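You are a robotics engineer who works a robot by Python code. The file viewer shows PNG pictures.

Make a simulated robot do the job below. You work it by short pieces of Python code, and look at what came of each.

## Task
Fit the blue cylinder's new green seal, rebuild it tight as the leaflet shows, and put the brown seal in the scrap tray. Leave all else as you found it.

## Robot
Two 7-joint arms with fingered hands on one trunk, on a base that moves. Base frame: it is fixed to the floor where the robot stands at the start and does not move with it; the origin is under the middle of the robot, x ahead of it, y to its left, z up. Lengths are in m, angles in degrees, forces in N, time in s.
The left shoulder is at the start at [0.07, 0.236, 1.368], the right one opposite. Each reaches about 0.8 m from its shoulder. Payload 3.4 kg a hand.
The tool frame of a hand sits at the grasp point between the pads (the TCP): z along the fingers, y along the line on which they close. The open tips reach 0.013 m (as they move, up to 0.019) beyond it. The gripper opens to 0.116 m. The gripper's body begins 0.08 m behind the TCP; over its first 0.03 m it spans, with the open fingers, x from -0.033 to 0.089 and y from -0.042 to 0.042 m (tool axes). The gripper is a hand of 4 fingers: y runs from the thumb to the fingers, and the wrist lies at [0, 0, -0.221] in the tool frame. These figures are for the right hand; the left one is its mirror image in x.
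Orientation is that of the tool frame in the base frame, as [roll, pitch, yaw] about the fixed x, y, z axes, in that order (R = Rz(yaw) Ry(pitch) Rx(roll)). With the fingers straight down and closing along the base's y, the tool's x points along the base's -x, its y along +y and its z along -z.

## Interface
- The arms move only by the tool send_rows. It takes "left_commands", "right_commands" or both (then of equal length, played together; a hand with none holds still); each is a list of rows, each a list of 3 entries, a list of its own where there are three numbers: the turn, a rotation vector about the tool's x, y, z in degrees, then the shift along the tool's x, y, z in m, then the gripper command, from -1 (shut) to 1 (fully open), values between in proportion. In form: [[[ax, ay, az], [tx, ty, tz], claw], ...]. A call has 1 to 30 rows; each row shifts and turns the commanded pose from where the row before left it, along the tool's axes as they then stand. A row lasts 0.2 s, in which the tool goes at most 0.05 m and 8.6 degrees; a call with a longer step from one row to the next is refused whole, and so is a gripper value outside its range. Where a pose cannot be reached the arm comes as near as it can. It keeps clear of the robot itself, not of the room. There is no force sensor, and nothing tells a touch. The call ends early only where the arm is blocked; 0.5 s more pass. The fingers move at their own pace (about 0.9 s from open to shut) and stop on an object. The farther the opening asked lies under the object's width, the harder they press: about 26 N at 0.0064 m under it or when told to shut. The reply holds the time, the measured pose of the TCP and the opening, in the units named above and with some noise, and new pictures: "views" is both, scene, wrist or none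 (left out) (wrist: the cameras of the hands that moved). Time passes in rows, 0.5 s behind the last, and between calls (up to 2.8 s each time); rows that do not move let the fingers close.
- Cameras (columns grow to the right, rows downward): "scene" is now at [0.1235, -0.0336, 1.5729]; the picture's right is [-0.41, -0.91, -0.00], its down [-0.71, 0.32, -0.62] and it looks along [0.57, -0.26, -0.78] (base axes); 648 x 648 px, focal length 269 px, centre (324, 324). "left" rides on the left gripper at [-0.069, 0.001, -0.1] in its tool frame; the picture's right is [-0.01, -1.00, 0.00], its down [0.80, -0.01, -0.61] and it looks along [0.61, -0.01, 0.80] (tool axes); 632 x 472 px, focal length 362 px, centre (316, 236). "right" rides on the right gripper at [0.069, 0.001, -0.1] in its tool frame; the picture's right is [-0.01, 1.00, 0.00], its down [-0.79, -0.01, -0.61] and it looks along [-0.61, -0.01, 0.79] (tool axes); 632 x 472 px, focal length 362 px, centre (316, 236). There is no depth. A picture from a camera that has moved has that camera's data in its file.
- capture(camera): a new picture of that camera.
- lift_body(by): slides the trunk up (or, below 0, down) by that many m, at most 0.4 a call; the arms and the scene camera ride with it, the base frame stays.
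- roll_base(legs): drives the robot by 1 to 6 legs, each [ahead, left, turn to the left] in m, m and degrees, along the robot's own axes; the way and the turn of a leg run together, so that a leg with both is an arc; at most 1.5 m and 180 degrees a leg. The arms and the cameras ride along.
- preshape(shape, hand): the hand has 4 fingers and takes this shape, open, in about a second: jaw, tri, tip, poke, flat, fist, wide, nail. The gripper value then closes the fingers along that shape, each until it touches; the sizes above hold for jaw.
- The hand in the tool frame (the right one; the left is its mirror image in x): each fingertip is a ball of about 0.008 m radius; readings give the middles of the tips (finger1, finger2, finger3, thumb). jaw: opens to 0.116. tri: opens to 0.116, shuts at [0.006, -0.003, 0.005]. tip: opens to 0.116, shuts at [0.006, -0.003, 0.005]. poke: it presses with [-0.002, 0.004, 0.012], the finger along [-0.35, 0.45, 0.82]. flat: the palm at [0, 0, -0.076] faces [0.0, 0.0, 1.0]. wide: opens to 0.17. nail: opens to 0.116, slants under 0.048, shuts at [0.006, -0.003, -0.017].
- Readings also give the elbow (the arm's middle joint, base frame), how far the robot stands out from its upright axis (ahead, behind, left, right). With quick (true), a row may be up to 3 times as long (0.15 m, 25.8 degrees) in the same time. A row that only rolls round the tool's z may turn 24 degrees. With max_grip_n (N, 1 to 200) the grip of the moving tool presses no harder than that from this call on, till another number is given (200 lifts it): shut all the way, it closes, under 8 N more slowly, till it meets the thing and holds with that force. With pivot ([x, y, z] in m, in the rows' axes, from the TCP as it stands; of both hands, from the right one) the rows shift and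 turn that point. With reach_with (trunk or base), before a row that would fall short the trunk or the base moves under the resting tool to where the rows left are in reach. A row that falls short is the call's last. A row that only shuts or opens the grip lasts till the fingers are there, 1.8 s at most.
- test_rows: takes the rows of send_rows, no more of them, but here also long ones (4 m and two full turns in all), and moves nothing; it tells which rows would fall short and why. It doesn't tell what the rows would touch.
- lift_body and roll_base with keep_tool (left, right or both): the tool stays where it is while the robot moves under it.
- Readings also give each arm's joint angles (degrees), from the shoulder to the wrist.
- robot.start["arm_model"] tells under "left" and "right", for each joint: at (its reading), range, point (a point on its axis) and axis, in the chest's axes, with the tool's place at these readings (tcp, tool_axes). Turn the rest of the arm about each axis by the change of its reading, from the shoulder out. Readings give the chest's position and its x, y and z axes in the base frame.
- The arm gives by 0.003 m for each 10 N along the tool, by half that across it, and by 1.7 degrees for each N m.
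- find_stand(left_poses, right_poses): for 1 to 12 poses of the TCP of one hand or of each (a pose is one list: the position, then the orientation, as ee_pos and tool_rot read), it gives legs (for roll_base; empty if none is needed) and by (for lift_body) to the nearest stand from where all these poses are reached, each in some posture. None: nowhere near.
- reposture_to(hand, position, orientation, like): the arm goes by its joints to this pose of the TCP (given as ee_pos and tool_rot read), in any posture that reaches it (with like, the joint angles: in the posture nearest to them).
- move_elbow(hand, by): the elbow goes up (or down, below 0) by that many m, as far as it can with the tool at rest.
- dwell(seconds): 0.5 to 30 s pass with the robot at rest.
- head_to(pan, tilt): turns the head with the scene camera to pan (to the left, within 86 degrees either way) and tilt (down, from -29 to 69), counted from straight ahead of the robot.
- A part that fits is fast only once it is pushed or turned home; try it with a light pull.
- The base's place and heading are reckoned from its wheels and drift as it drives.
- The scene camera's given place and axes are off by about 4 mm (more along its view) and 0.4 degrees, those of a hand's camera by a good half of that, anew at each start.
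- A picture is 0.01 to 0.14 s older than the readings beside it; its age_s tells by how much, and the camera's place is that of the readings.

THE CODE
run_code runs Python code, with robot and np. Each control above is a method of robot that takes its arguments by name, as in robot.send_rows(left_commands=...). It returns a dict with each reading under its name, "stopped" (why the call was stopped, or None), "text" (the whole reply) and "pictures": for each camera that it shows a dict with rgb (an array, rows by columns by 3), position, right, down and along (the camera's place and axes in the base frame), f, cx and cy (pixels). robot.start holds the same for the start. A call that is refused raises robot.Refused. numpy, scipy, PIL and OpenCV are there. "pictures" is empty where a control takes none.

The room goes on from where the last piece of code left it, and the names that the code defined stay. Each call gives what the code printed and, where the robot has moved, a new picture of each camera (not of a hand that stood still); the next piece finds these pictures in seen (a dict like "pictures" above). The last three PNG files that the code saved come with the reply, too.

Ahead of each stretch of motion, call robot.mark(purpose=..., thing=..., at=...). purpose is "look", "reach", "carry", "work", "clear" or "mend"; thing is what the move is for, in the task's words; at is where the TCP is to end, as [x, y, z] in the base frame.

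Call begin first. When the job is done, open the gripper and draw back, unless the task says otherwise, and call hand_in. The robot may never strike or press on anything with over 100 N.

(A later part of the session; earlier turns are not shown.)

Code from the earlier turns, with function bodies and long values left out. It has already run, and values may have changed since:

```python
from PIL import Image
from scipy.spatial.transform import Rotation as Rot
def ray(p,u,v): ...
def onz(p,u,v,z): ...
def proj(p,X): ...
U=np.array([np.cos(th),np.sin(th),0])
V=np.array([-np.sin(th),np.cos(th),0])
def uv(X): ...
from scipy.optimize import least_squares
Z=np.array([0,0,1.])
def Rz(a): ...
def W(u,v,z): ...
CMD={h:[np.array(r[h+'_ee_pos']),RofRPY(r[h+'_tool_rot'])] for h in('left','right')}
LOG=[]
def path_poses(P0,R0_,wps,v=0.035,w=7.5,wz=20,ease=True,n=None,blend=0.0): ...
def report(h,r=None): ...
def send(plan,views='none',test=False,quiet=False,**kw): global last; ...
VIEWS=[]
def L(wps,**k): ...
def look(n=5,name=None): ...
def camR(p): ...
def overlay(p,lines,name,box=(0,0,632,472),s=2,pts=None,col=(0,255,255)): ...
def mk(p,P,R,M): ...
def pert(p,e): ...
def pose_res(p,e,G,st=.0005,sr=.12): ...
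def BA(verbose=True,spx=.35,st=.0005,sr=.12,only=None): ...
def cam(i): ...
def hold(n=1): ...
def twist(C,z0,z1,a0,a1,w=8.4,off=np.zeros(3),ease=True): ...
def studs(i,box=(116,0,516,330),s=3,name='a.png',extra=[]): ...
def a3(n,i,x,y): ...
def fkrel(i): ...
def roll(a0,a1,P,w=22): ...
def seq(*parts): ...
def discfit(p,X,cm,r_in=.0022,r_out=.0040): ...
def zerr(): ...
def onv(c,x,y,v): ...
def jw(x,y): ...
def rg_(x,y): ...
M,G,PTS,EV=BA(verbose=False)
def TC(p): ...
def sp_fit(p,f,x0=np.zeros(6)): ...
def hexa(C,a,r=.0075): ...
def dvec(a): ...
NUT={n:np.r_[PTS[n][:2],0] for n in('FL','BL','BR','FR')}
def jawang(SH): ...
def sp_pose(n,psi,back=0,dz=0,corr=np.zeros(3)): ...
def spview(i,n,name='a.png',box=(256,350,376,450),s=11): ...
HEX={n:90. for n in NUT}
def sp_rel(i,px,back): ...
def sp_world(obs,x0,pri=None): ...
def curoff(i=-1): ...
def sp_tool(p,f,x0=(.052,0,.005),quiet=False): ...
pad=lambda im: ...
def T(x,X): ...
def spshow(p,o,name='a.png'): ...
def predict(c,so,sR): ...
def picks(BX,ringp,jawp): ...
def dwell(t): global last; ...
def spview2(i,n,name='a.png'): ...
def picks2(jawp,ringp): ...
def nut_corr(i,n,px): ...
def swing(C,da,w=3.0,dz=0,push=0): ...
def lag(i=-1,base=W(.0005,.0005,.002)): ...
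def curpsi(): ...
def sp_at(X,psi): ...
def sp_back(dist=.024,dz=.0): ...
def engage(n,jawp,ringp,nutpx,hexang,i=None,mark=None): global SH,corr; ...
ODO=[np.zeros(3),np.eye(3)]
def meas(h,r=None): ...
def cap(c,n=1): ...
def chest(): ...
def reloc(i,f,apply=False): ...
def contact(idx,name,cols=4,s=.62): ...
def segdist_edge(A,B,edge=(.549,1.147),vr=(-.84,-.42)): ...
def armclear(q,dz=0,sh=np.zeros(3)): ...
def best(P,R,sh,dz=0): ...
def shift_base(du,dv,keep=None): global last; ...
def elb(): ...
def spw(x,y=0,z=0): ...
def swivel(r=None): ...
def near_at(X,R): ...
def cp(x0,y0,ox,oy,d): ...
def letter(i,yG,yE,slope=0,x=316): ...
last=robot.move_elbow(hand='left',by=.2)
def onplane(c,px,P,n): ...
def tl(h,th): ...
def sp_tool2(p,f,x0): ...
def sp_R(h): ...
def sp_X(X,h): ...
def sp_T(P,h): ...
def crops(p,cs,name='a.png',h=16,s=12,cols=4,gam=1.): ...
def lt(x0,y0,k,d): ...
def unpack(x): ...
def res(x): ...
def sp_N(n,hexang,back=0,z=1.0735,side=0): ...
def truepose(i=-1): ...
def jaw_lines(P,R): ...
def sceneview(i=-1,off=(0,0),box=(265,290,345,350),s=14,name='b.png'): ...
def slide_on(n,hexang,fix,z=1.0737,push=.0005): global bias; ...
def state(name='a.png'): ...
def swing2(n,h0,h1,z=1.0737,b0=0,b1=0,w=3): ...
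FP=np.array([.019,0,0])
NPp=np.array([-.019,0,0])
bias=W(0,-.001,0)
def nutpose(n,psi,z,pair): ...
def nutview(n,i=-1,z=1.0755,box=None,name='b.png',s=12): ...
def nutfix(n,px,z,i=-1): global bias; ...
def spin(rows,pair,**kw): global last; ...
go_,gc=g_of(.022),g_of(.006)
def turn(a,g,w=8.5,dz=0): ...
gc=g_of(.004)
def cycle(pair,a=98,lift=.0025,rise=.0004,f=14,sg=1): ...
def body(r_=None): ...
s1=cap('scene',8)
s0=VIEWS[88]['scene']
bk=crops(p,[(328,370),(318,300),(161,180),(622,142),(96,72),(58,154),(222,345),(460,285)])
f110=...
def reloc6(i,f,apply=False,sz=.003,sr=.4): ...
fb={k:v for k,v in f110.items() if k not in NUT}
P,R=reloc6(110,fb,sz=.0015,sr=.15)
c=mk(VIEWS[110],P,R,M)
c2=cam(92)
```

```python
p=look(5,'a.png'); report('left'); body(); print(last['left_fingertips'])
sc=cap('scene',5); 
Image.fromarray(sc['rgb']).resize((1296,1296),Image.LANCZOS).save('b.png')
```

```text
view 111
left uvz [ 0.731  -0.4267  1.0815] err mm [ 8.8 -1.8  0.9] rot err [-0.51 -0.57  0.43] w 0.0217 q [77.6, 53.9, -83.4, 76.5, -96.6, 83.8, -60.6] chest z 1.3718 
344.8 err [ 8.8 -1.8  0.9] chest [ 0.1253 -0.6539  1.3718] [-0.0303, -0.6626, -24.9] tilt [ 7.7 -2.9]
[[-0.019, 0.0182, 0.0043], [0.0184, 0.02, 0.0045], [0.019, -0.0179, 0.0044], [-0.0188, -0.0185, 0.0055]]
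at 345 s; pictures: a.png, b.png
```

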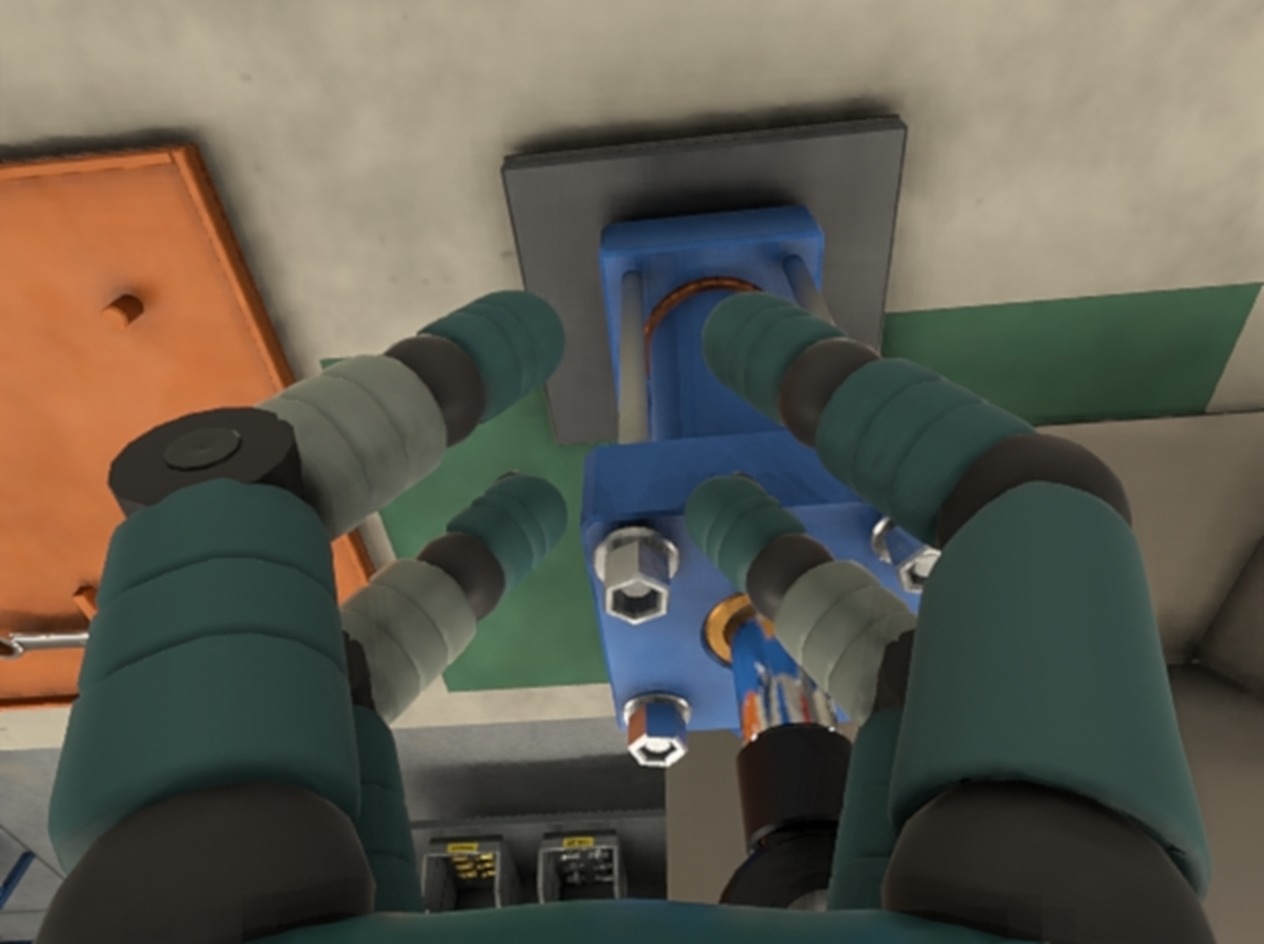

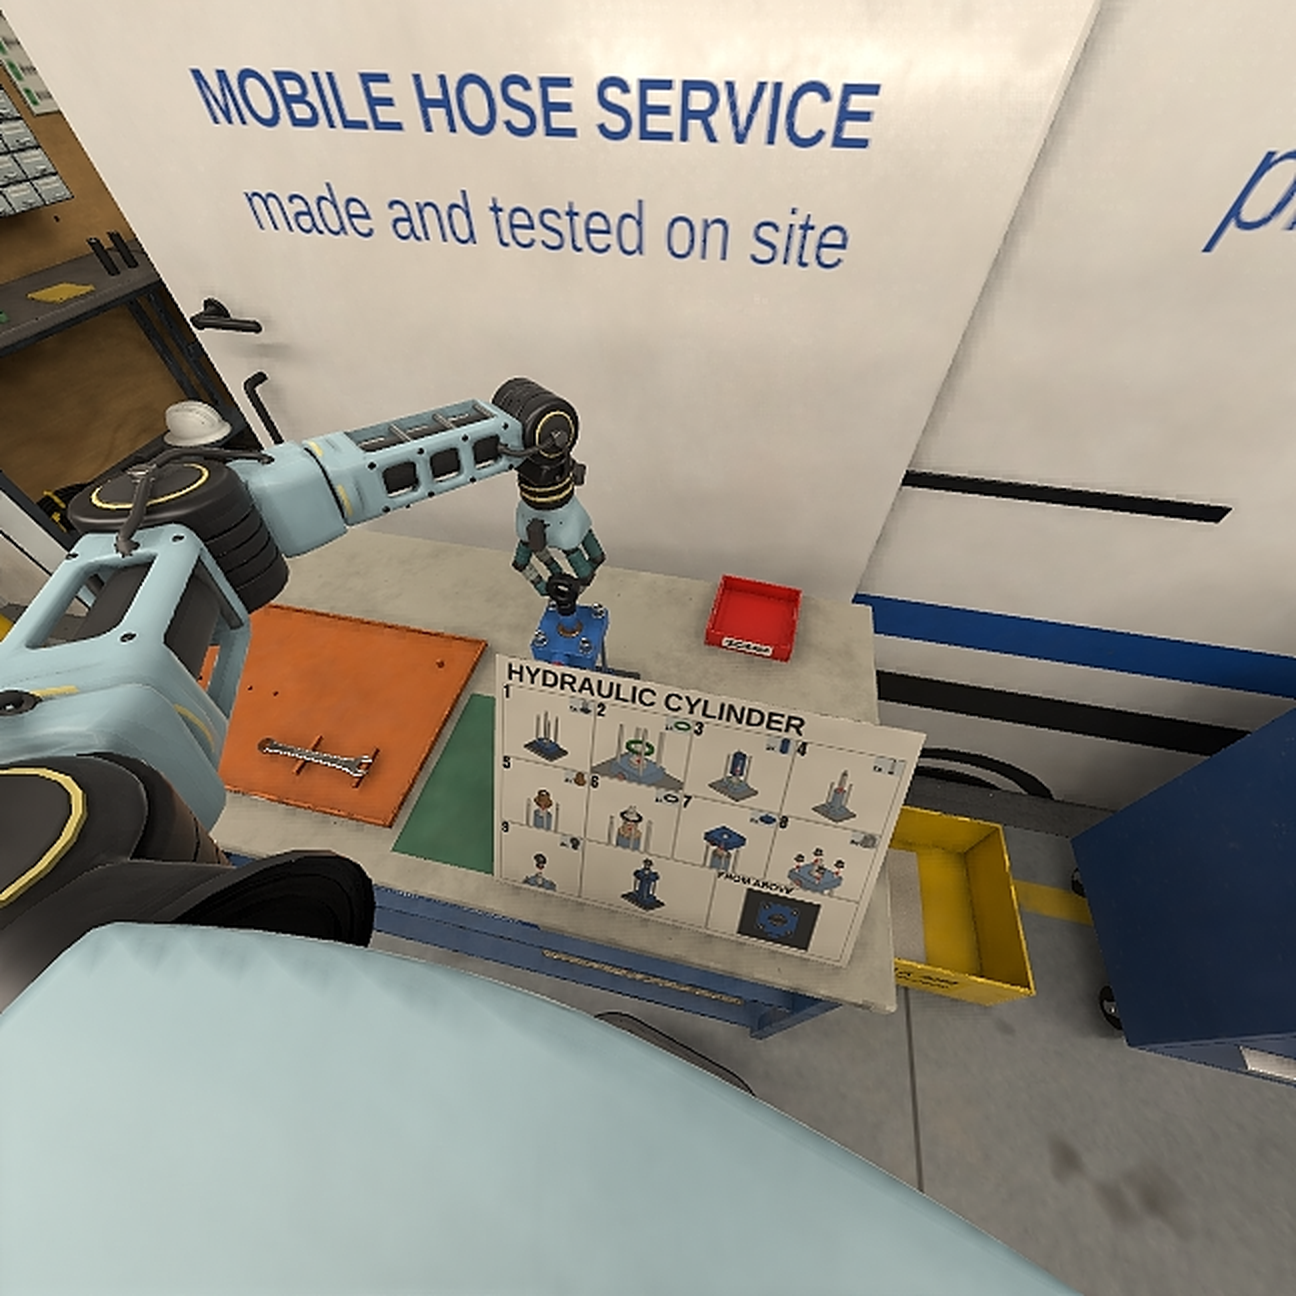

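```python
for i in range(98,112):
    p=VIEWS[i]; x=p['cmd'][1][:,0]; ps=(np.degrees(np.arctan2(-x@V,-x@U))+150)%360-150
    print(i,'cmd',uv(p['cmd'][0]).round(4),'meas',uv(p['meas'][0]).round(4),'psi',round(ps),'w',p['w'])
contact(list(range(100,112)),'a.png',cols=3,s=.75)
```

```text
98 cmd [ 0.7059 -0.4041  1.0794] meas [ 0.7049 -0.4075  1.0792] psi 82 w 0.0088
99 cmd [ 0.7213 -0.417   1.0779] meas [ 0.7219 -0.4195  1.0778] psi 18 w 0.0225
100 cmd [ 0.7213 -0.417   1.0779] meas [ 0.7206 -0.4205  1.0779] psi 18 w 0.0081
101 cmd [ 0.7128 -0.4065  1.0779] meas [ 0.7108 -0.409   1.077 ] psi 60 w 0.0081
102 cmd [ 0.7219 -0.4269  1.0779] meas [ 0.7217 -0.4289  1.0788] psi -12 w 0.0228
103 cmd [ 0.7219 -0.4269  1.0779] meas [ 0.7216 -0.4291  1.0784] psi -12 w 0.0101
104 cmd [ 0.7046 -0.404   1.0784] meas [ 0.7042 -0.4089  1.0779] psi 86 w 0.01
105 cmd [ 0.7046 -0.404   1.0784] meas [ 0.7051 -0.4044  1.078 ] psi 86 w 0.0219
106 cmd [ 0.7046 -0.404   1.0813] meas [ 0.7038 -0.4047  1.0778] psi 86 w 0.0032
107 cmd [ 0.7046 -0.404   1.0817] meas [ 0.7026 -0.4059  1.0783] psi 86 w 0.0088
108 cmd [ 0.7046 -0.404   1.0821] meas [ 0.7037 -0.4024  1.0779] psi 86 w 0.0093
109 cmd [ 0.7222 -0.4249  1.0806] meas [ 0.729  -0.4287  1.0794] psi -6 w 0.0225
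110 cmd [ 0.7222 -0.4249  1.0806] meas [ 0.731  -0.4267  1.0815] psi -6 w 0.0217
111 cmd [ 0.7222 -0.4249  1.0806] meas [ 0.731  -0.4267  1.0815] psi -6 w 0.0217
at 345 s; pictures: a.png
```

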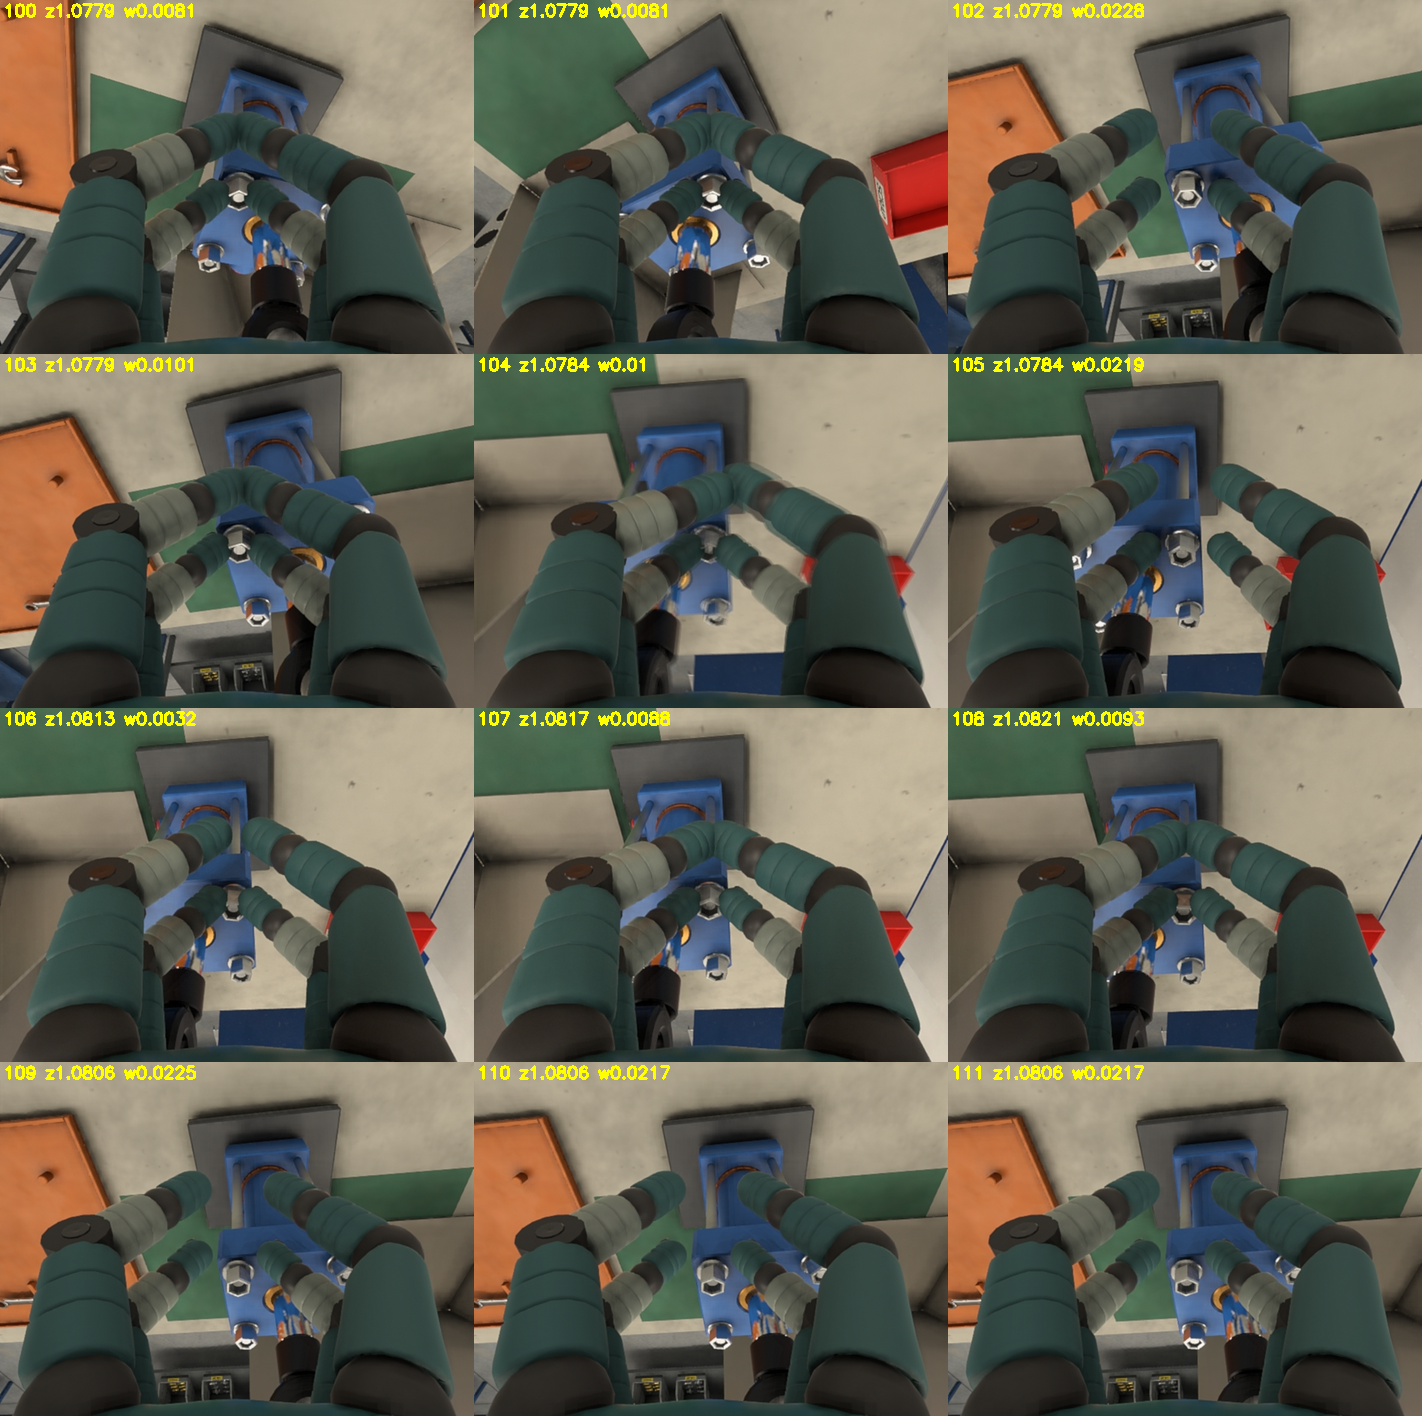

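```python
overlay(VIEWS[102],[], 'a.png',(130,0,550,400),3.2); overlay(VIEWS[111],[], 'b.png',(130,20,550,420),3.2)
print(fb)
```

```text
{'matBL': (159.83333333333334, 179.83333333333334, 0.7), 'matBR': (631.8333333333334, 141.25, 1), 'matFL': (224.08333333333334, 346.1666666666667, 0.7), 'peg': (56.833333333333336, 158.66666666666666, 1), 'trayBR': (92.91666666666667, 73.33333333333333, 1)}
at 345 s; pictures: a.png, b.png
```

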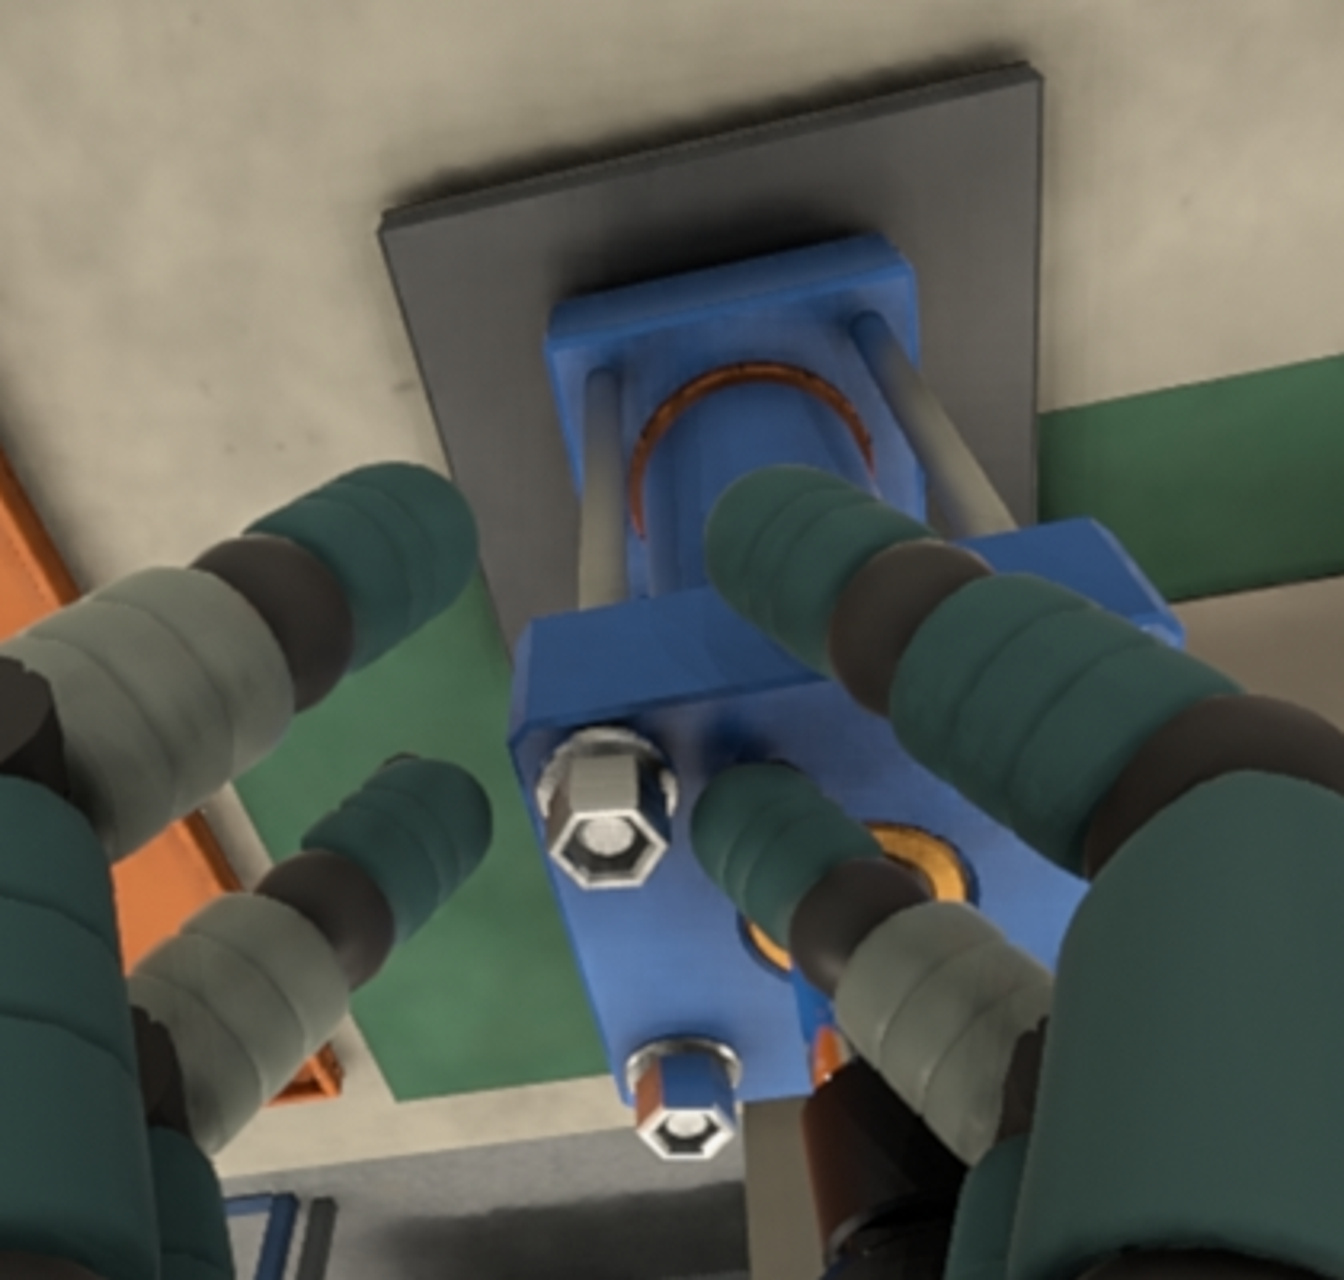

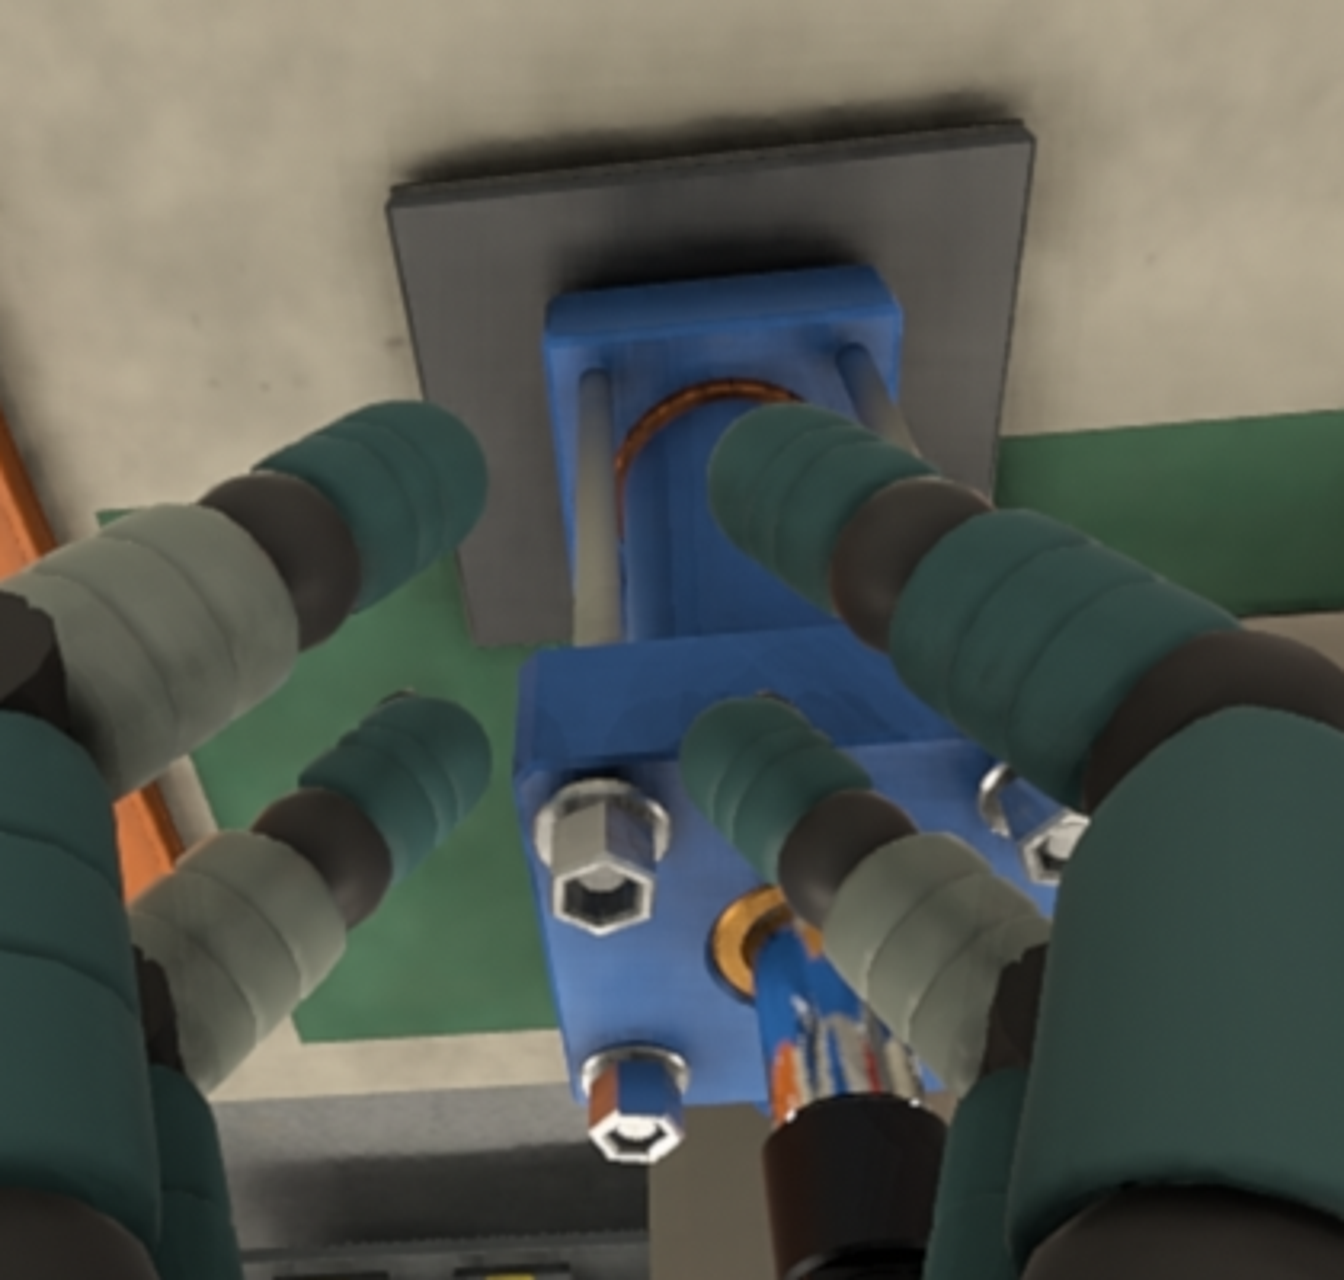

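```python
fa=lambda X,Y:(130+X/3.2,Y/3.2); fb_=lambda X,Y:(130+X/3.2,20+Y/3.2)
pa,pb=VIEWS[102],VIEWS[111]
# bench marks by optical matching: warp 102 onto 111 through the bench plane
pa['load']=20; pb['load']=20
ca,cb=cam(102),cam(111)
bench={'s1':(fa(405,386),fb_(396,343),.881),'s2':(fa(281,446),fb_(266,386),.881),'s3':(fa(231,449),fb_(217,381),.881),'s4':(fa(1187,200),fb_(1150,260),.881),'matFL':(fa(396,1103),fb_(300,1043),.8805)}
for k,(a,b,z) in bench.items(): print(k,uv(onz(ca,*a,z)).round(4),uv(onz(cb,*b,z)).round(4))
cyl={'plBL':(fa(380,232),fb_(388,207),.893),'plBR':(fa(1042,78),fb_(1036,139),.893),'tieBL':(fa(603,378),fb_(596,380),.925),'tieBR':(fa(868,322),fb_(852,353),.925),'hdBLb':(fa(530,621),fb_(537,653),1.039),'hdBLt':(fa(526,730),fb_(530,765),1.0625),'stBL':(fa(608,832),fb_(603,868),1.0746),'stFL':(fa(686,1120),fb_(636,1122),1.0746)}
for k,(a,b,z) in cyl.items(): 
    A_,B_=uv(onz(ca,*a,z)),uv(onz(cb,*b,z)); print(k,A_.round(4),B_.round(4),((B_-A_)*1000).round(1))
XA={k:onz(ca,*a,z) for k,(a,b,z) in cyl.items()}
C0=W(.6725,-.4554,.881)
def rs(x):
    Q=Rot.from_rotvec(x[3:]).as_matrix()
    return np.concatenate([proj(cb,C0+x[:3]+Q@(XA[k]-C0))-np.array(cyl[k][1]) for k in cyl])
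s=least_squares(rs,np.zeros(6),x_scale=1e-3); print((uv(s.x[:3])*1000).round(1),uv(np.degrees(s.x[3:])).round(2),s.fun.round(1))
```

```text
s1 [ 0.6966 -0.3738  0.881 ] [ 0.6961 -0.3737  0.881 ]
s2 [ 0.6879 -0.3364  0.881 ] [ 0.6877 -0.3367  0.881 ]
s3 [ 0.6899 -0.323   0.881 ] [ 0.6902 -0.324   0.881 ]
s4 [ 0.701  -0.5675  0.881 ] [ 0.6999 -0.5673  0.881 ]
matFL [ 0.4065 -0.2776  0.8805] [ 0.4066 -0.277   0.8805]
plBL [ 0.7359 -0.3819  0.893 ] [ 0.7326 -0.3806  0.893 ] [-3.2  1.3  0. ]
plBR [ 0.736  -0.5299  0.893 ] [ 0.7339 -0.5307  0.893 ] [-2.2 -0.8  0. ]
tieBL [ 0.7032 -0.4272  0.925 ] [ 0.6987 -0.4265  0.925 ] [-4.5  0.7  0. ]
tieBR [ 0.7033 -0.4849  0.925 ] [ 0.6998 -0.4846  0.925 ] [-3.6  0.3  0. ]
hdBLb [ 0.7116 -0.418   1.039 ] [ 0.7029 -0.4176  1.039 ] [-8.8  0.4  0. ]
hdBLt [ 0.7101 -0.4182  1.0625] [ 0.7011 -0.4173  1.0625] [-9.   0.9  0. ]
stBL [ 0.7022 -0.4268  1.0746] [ 0.6933 -0.4262  1.0746] [-8.9  0.5  0. ]
stFL [ 0.6448 -0.4267  1.0746] [ 0.6368 -0.4266  1.0746] [-8.1  0.1  0. ]
[-1.8  0.1  1.1] [-0.03 -1.63  0.44] [ 0.3  0.3 -0.6  0.3  0.3 -0.6  0.4  0.1 -0.8 -1.1  0.4  0.1 -0.   1.
  0.2 -0.2]
at 345 s; pictures: none, as the robot has not moved
```

```python
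sc=cap('scene',12)
overlay(sc,[],'a.png',(245,240,325,345),12)
overlay(VIEWS[111],[],'b.png',(330,300,560,472),5.5)
for c_,r_ in LOG[-10:]:
    P,R=meas('left',r_); print(r_['time_s'],'err',(uv(P-c_['left'][0])*1000).round(1),np.round(np.degrees(Rot.from_matrix(R@c_['left'][1].T).as_rotvec()),2),'tilt',np.round(np.array(r_['chest axes'])[2,:2]*1000,1),r_['chest position'],r_['robot x, y, heading'],r_['left_grip_width'],r_['left_joint angles'])
print(last['text'])
```

```text
290.7 err [-0.7 -3.5 -0. ] [-0.11  0.09 -0.07] tilt [ 2.8 -1.1] [-0.0277, -0.6633, 1.3722] [-0.0303, -0.6626, -24.9] 0.0081 [76.3, 54.6, -82.5, 76.4, -96.8, 84.4, -38.0]
292.4 err [-2.  -2.5 -0.9] [-0.07  0.07 -0.37] tilt [ 2.4 -1.2] [-0.0286, -0.664, 1.3693] [-0.0303, -0.6626, -24.9] 0.0081 [76.5, 57.5, -83.2, 79.3, -96.1, 84.0, 3.8]
297.1 err [-0.1 -2.   0.9] [-0.13 -0.05 -0.37] tilt [ 3.  -0.9] [-0.0287, -0.6625, 1.3683] [-0.0304, -0.6626, -24.9] 0.0228 [78.5, 53.6, -85.1, 76.5, -95.6, 84.0, -67.1]
302.3 err [-0.3 -2.3  0.5] [-0.13 -0.05 -0.27] tilt [ 3.1 -1. ] [-0.0284, -0.6626, 1.3683] [-0.0303, -0.6626, -24.9] 0.0101 [78.4, 53.7, -85.1, 76.7, -95.6, 83.9, -66.9]
306.2 err [-0.4 -4.9 -0.5] [ 0.18  0.26 -0.47] tilt [ 1.2 -1.5] [-0.0307, -0.6639, 1.371] [-0.0304, -0.6627, -24.9] 0.01 [75.9, 58.8, -82.8, 81.4, -96.3, 84.2, 30.3]
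308.5 err [ 0.5 -0.4 -0.4] [-0.13  0.25 -0.37] tilt [ 2.6 -0.8] [-0.0287, -0.6623, 1.3701] [-0.0303, -0.6626, -24.9] 0.0219 [76.0, 59.1, -82.7, 81.5, -96.2, 84.1, 30.4]
315.3 err [-0.8 -0.7 -3.5] [ 0.07 -0.12 -0.27] tilt [2.4 0.2] [-0.0278, -0.6615, 1.3705] [-0.0303, -0.6626, -24.9] 0.0032 [75.6, 59.3, -81.9, 82.1, -96.9, 84.5, 30.8]
327.1 err [-2.  -1.9 -3.4] [-0.   -0.   -0.37] tilt [ 2.6 -0.9] [-0.0284, -0.6622, 1.3695] [-0.0304, -0.6626, -24.9] 0.0088 [76.0, 59.5, -82.7, 82.5, -96.4, 84.2, 30.9]
339.1 err [-0.9  1.6 -4.2] [ 0.19 -0.06 -0.17] tilt [3.2 1. ] [-0.0278, -0.6608, 1.3693] [-0.0304, -0.6626, -24.9] 0.0093 [75.2, 59.6, -81.5, 82.6, -97.2, 84.8, 31.1]
342.8 err [ 6.8 -3.8 -1.2] [-0.51 -0.57  0.43] tilt [ 7.  -3.1] [-0.0223, -0.6645, 1.3714] [-0.0302, -0.6627, -25.0] 0.0225 [77.5, 54.1, -83.4, 76.8, -96.6, 83.7, -60.5]
time_s: 344.8
left_ee_pos: [0.6191, -0.5751, 1.0815]
left_tool_rot: [-179.7, 0.7, 162.0]
left_grip_width: 0.0217
left_shape: jaw
left_fingertips: [[-0.019, 0.0182, 0.0043], [0.0184, 0.02, 0.0045], [0.019, -0.0179, 0.0044], [-0.0188, -0.0185, 0.0055]]
left_joint angles: [77.6, 53.9, -83.4, 76.5, -96.6, 83.8, -60.6]
left_elbow: [0.3815, -0.3685, 1.3358]
right_ee_pos: [0.1171, -1.2687, 1.2758]
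right_tool_rot: [179.6, -0.4, -172.4]
right_grip_width: 0.1163
right_shape: jaw
right_fingertips: [[0.0185, 0.0661, 0.0047], [-0.0195, 0.065, 0.0043], [-0.0192, -0.0663, 0.0053], [0.0196, -0.0657, 0.0044]]
right_joint angles: [118.4, -15.2, 96.2, 98.6, 62.7, 87.8, -23.9]
right_elbow: [0.1669, -0.9674, 1.4961]
trunk travel left (down, up): [-0.877, 0.063]
robot x, y, heading: [-0.0303, -0.6626, -24.9]
stands out: [0.648, 0.263, 0.505, 0.565]
chest position: [-0.0213, -0.6666, 1.3718]
chest axes: [[0.9068, -0.4214, -0.0082], [0.4214, 0.9069, -0.0006], [0.0077, -0.0029, 1.0]]
head pan, tilt: [25.0, 49.9]
at 345 s; pictures: a.png, b.png
```

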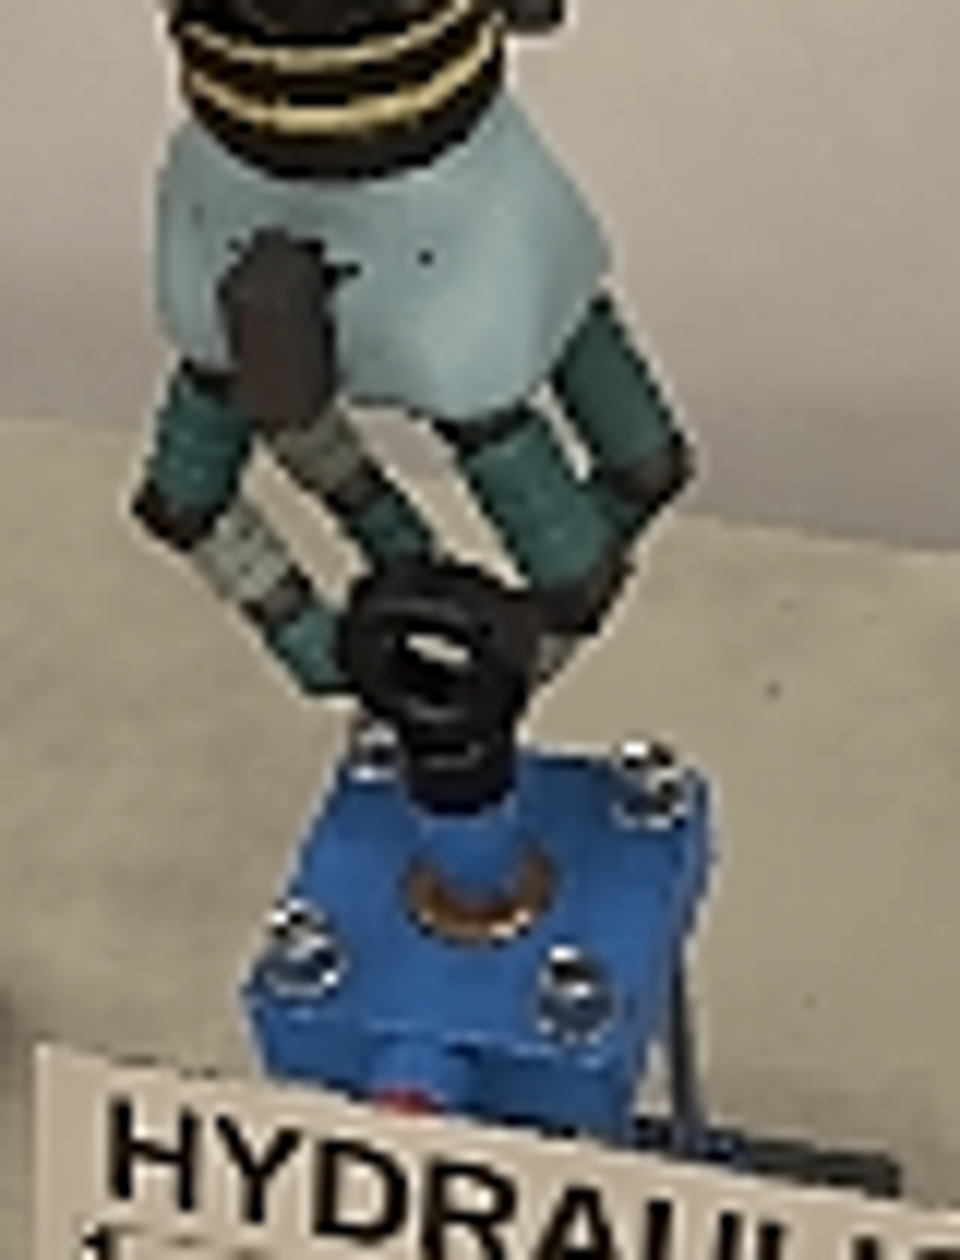

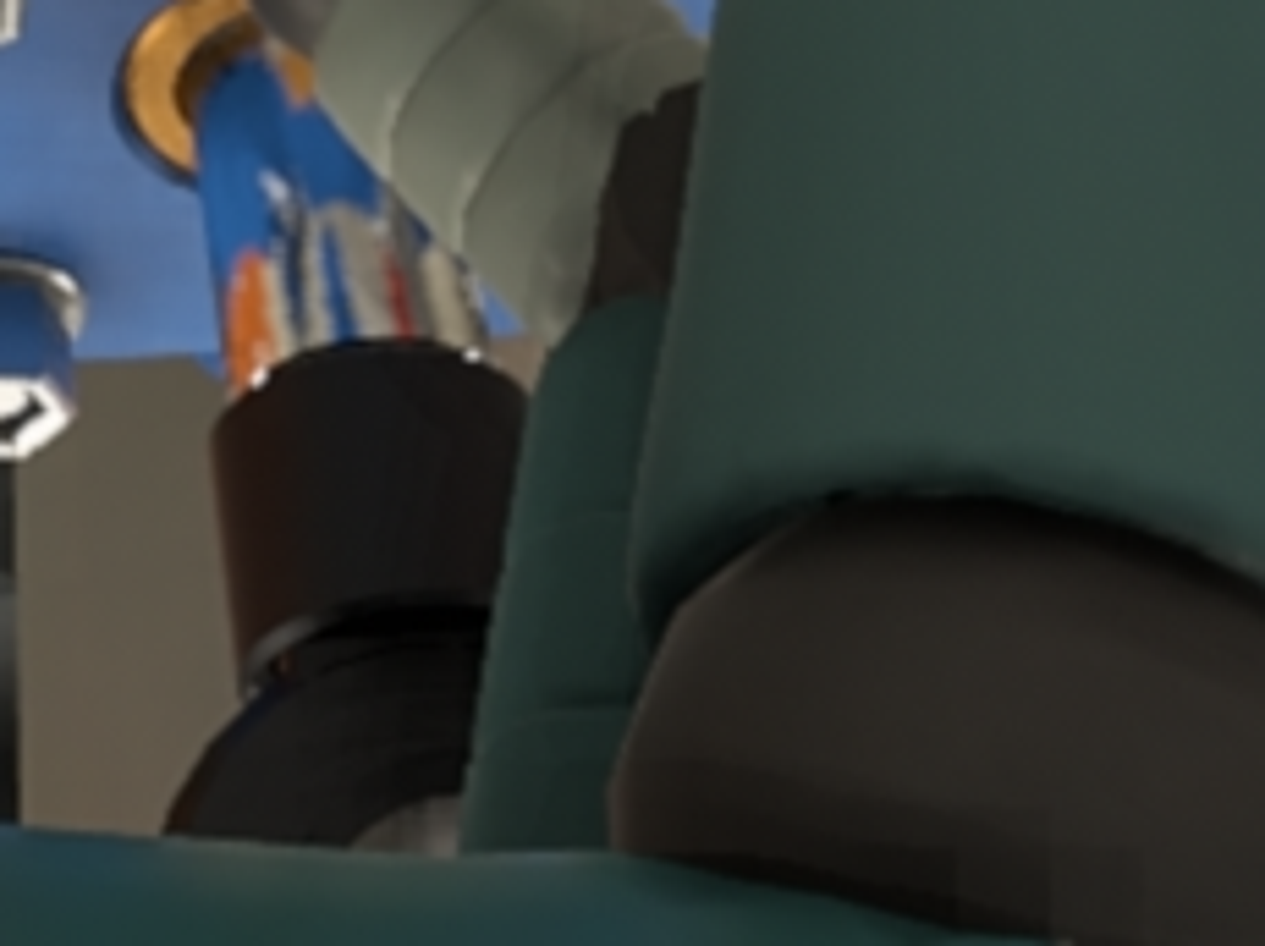

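```python
P,R=CMD['left']; P1=P+U*.019; P2=P1+Z*.005
robot.mark(purpose='mend',thing='blue cylinder',at=[float(x) for x in P2])
send(seq((path_poses(P,R,[(P1,R)],n=7),go_),([(P2,R)],go_)))
body(); p=look(5,'a.png'); print(last['left_fingertips'])
```

```text
left uvz [ 0.7406 -0.4247  1.0839] err mm [-0.6  0.2 -1.7] rot err [-0.    0.   -0.17] w 0.0226 q [78.4, 50.0, -83.3, 69.1, -96.2, 85.2, -64.9] chest z 1.3727 
346.9 err [-0.6  0.2 -1.7] chest [ 0.1187 -0.6516  1.3727] [-0.0303, -0.6626, -24.9] tilt [ 2.6 -0.7]
view 112
[[-0.019, 0.0182, 0.0043], [0.0184, 0.02, 0.0045], [0.0185, -0.0196, 0.0041], [-0.0188, -0.0185, 0.0055]]
at 347 s; pictures: scene, right, left, a.png
```

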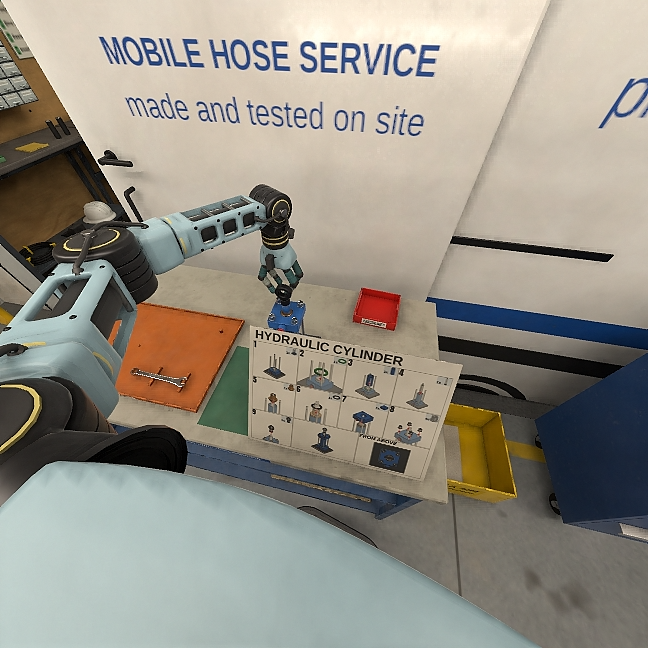

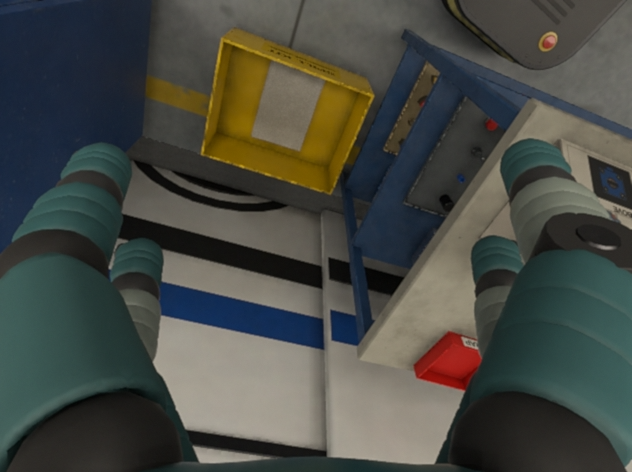

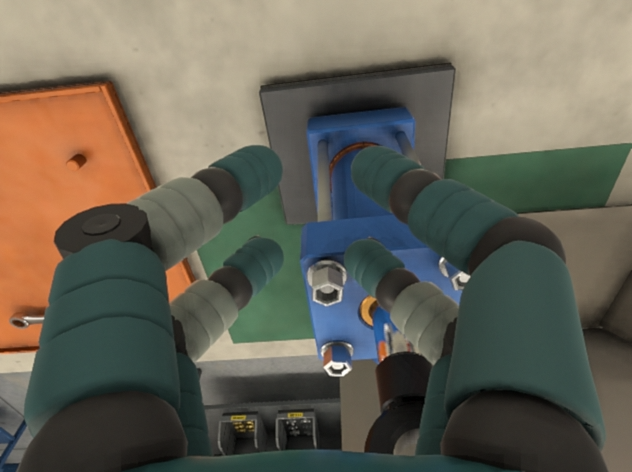

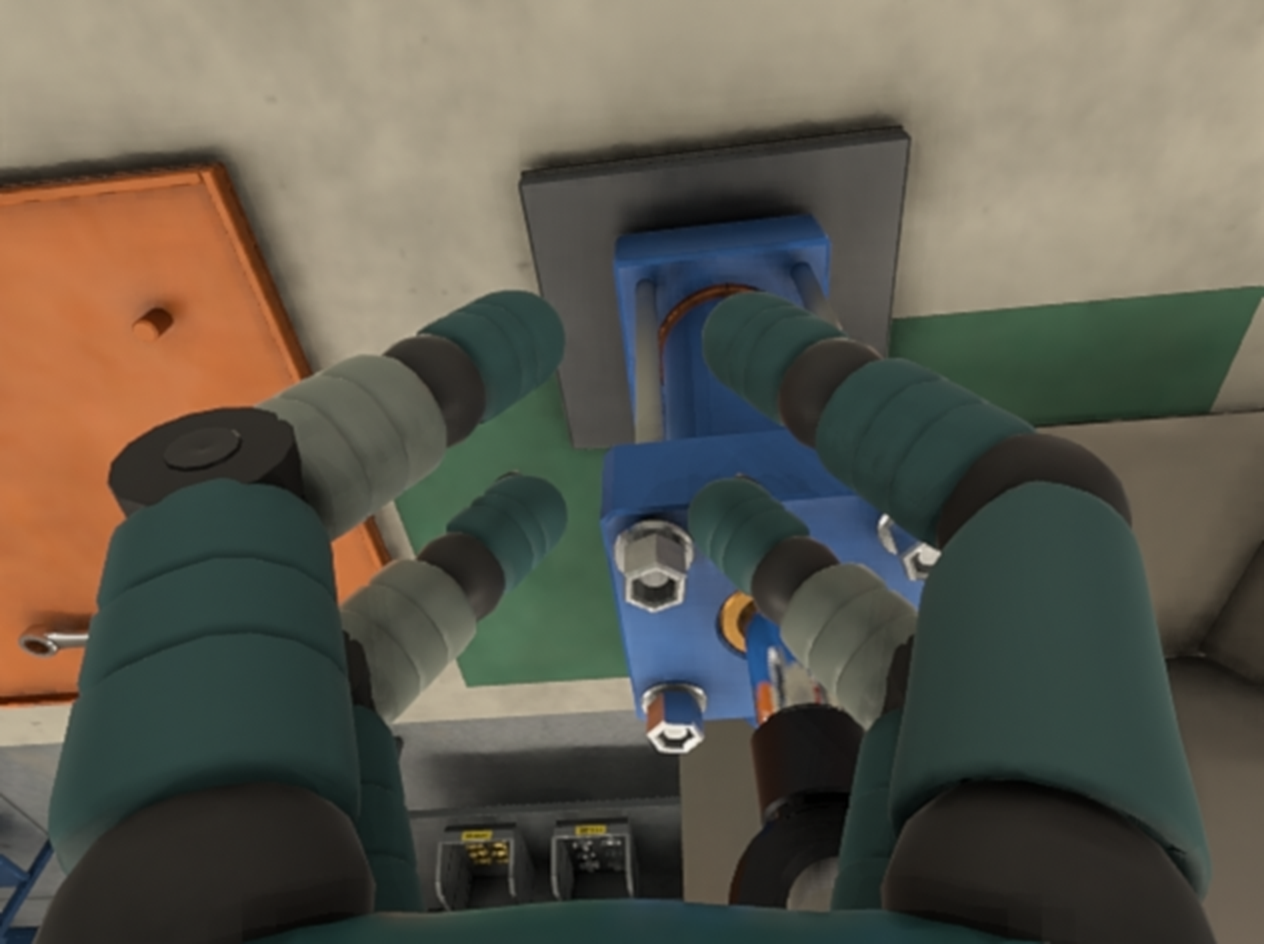

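```python
pc=VIEWS[112]; pc['load']=20
cs=[(260,90),(454,68),(326,288),(337,367),(233,343),(74,163),(107,84),(262,133),(462,279)]
bk=crops(pc,cs,'a.png',h=14,s=12,cols=5)
cc=cam(112)
for k in ['BL','FL','BR','matFL','peg','trayBR']: print(k,proj(cc,PTS[k]).round(1))
```

```text
BL [327.9 285.8]
FL [338.  365.9]
BR [469.7 275.6]
matFL [233.4 344.4]
peg [ 73.  166.6]
trayBR [105.3  87.2]
at 347 s; pictures: a.png
```

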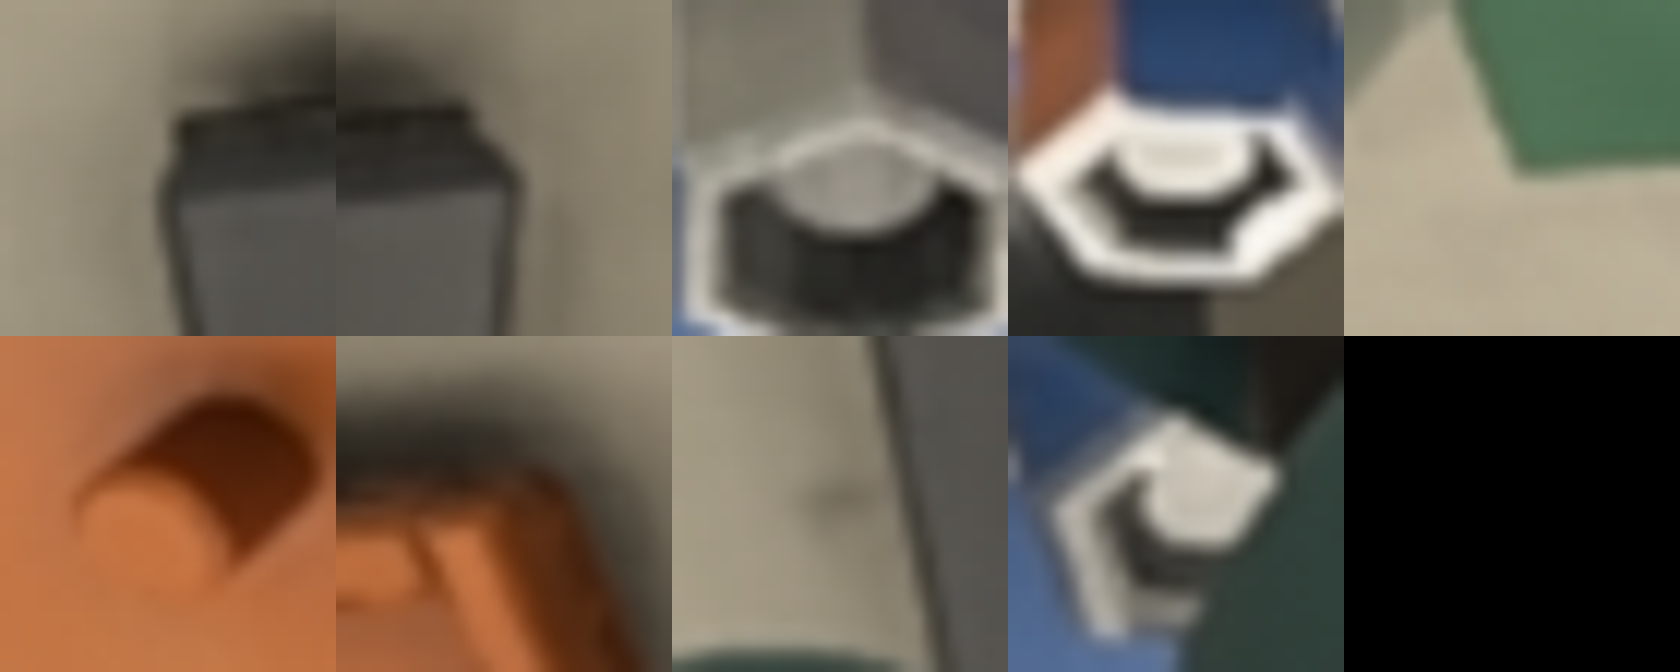

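```python
for k,px,z in [('plBL',bk(0,162,190),.893),('plBR',bk(1,522,182),.893),('BL',bk(2,853,172),1.0746),('FL',bk(3,1184,150),1.0746),('matFL',bk(4,1516,182),.8805),('peg',bk(5,153,530),.8988),('s1',bk(7,838,495),.881),('BR',bk(8,1203,495),1.0746)]:
    print(k,np.round(px,1),uv(onz(cc,*px,z)).round(4))
print(uv(truepose(112)[0]))
```

```text
plBL [259.5  91.8] [ 0.7336 -0.3803  0.893 ]
plBR [455.5  69.2] [ 0.735  -0.5284  0.893 ]
BL [327.1 288.3] [ 0.7003 -0.4255  1.0746]
FL [337.7 365.5] [ 0.6436 -0.4264  1.0746]
matFL [233.3 344.2] [ 0.4073 -0.2781  0.8805]
peg [ 72.8 165.2] [ 0.6914 -0.2101  0.8988]
s1 [261.8 132.2] [ 0.6972 -0.3736  0.881 ]
BR [464.2 278.2] [ 0.7005 -0.4821  1.0746]
[ 0.74   -0.4242  1.0831]
at 347 s; pictures: none, as the robot has not moved
```

```python
C_old=W(.6725,-.4554,0); C_new=W(.6713,-.4544,0); Qc=Rz(.55)
for k in NUT: NUT[k]=C_new+Qc@(NUT[k]-C_old)
for k in ['FL','BL','BR','FR','nFL','nBL','nBR','nFR']: PTS[k]=C_new+Qc@(PTS[k]-C_old)
CY=C_new.copy(); print({k:uv(v).round(4) for k,v in NUT.items()})
def nutz(n,px,i=-1):
    "height at which the ray through px passes the stud's axis"
    i=i%len(VIEWS); VIEWS[i]['load']=20; o,d=ray(cam(i),*px); t=((NUT[n]-o)[:2]@d[:2])/(d[:2]@d[:2]); return o[2]+t*d[2]
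print('stud',nutz('BL',(327.1,288.3)),'nut top',nutz('BL',(326.7,295.3)))
nutfix('BL',(327.1,288.3),1.0746)
def back_rows(a,up=.003,net=0.):
    rows=turn(a,go_); n=len(rows); prof=np.minimum(1,np.minimum(np.arange(1,n+1)/2,(n-np.arange(1,n+1))/3))*up+np.linspace(0,net,n+1)[1:]
    d=np.diff(np.r_[0,prof]); return [(r[0],float(x),r[2]) for r,x in zip(rows,d)]
def stroke(a,dz): return [(0,0,gc)]+turn(a,gc,dz=dz)
tgt=nutpose('BL',-12,1.0808,FP)
robot.mark(purpose='reach',thing='flange nut',at=[float(x) for x in tgt[0]])
L([(tgt[0]+Z*.003+U*.004,tgt[1]),tgt],v=.008,g=go_)
p=look(3); f=nutview('BL',z=1.0778)
```

```text
{'FL': array([ 0.6421, -0.4258,  0.    ]), 'BL': array([ 0.6999, -0.4247,  0.    ]), 'BR': array([ 0.7003, -0.4831,  0.    ]), 'FR': array([ 0.6427, -0.4836,  0.    ])}
stud 1.0742249047443133 nut top 1.078221187325595
nut seen at [ 0.7004 -0.4254  1.0746] bias [-1.6  1.5 -2.6]
left uvz [ 0.7184 -0.4328  1.0815] err mm [-1.7 -2.6 -1.9] rot err [ 0.13  0.05 -0.07] w 0.0226 q [77.5, 53.4, -83.5, 77.3, -96.6, 84.9, -65.9] chest z 1.3727 
view 113
box (259, 210, 349, 290) pred [304.5 260.9]
at 348 s; pictures: scene, left, b.png
```

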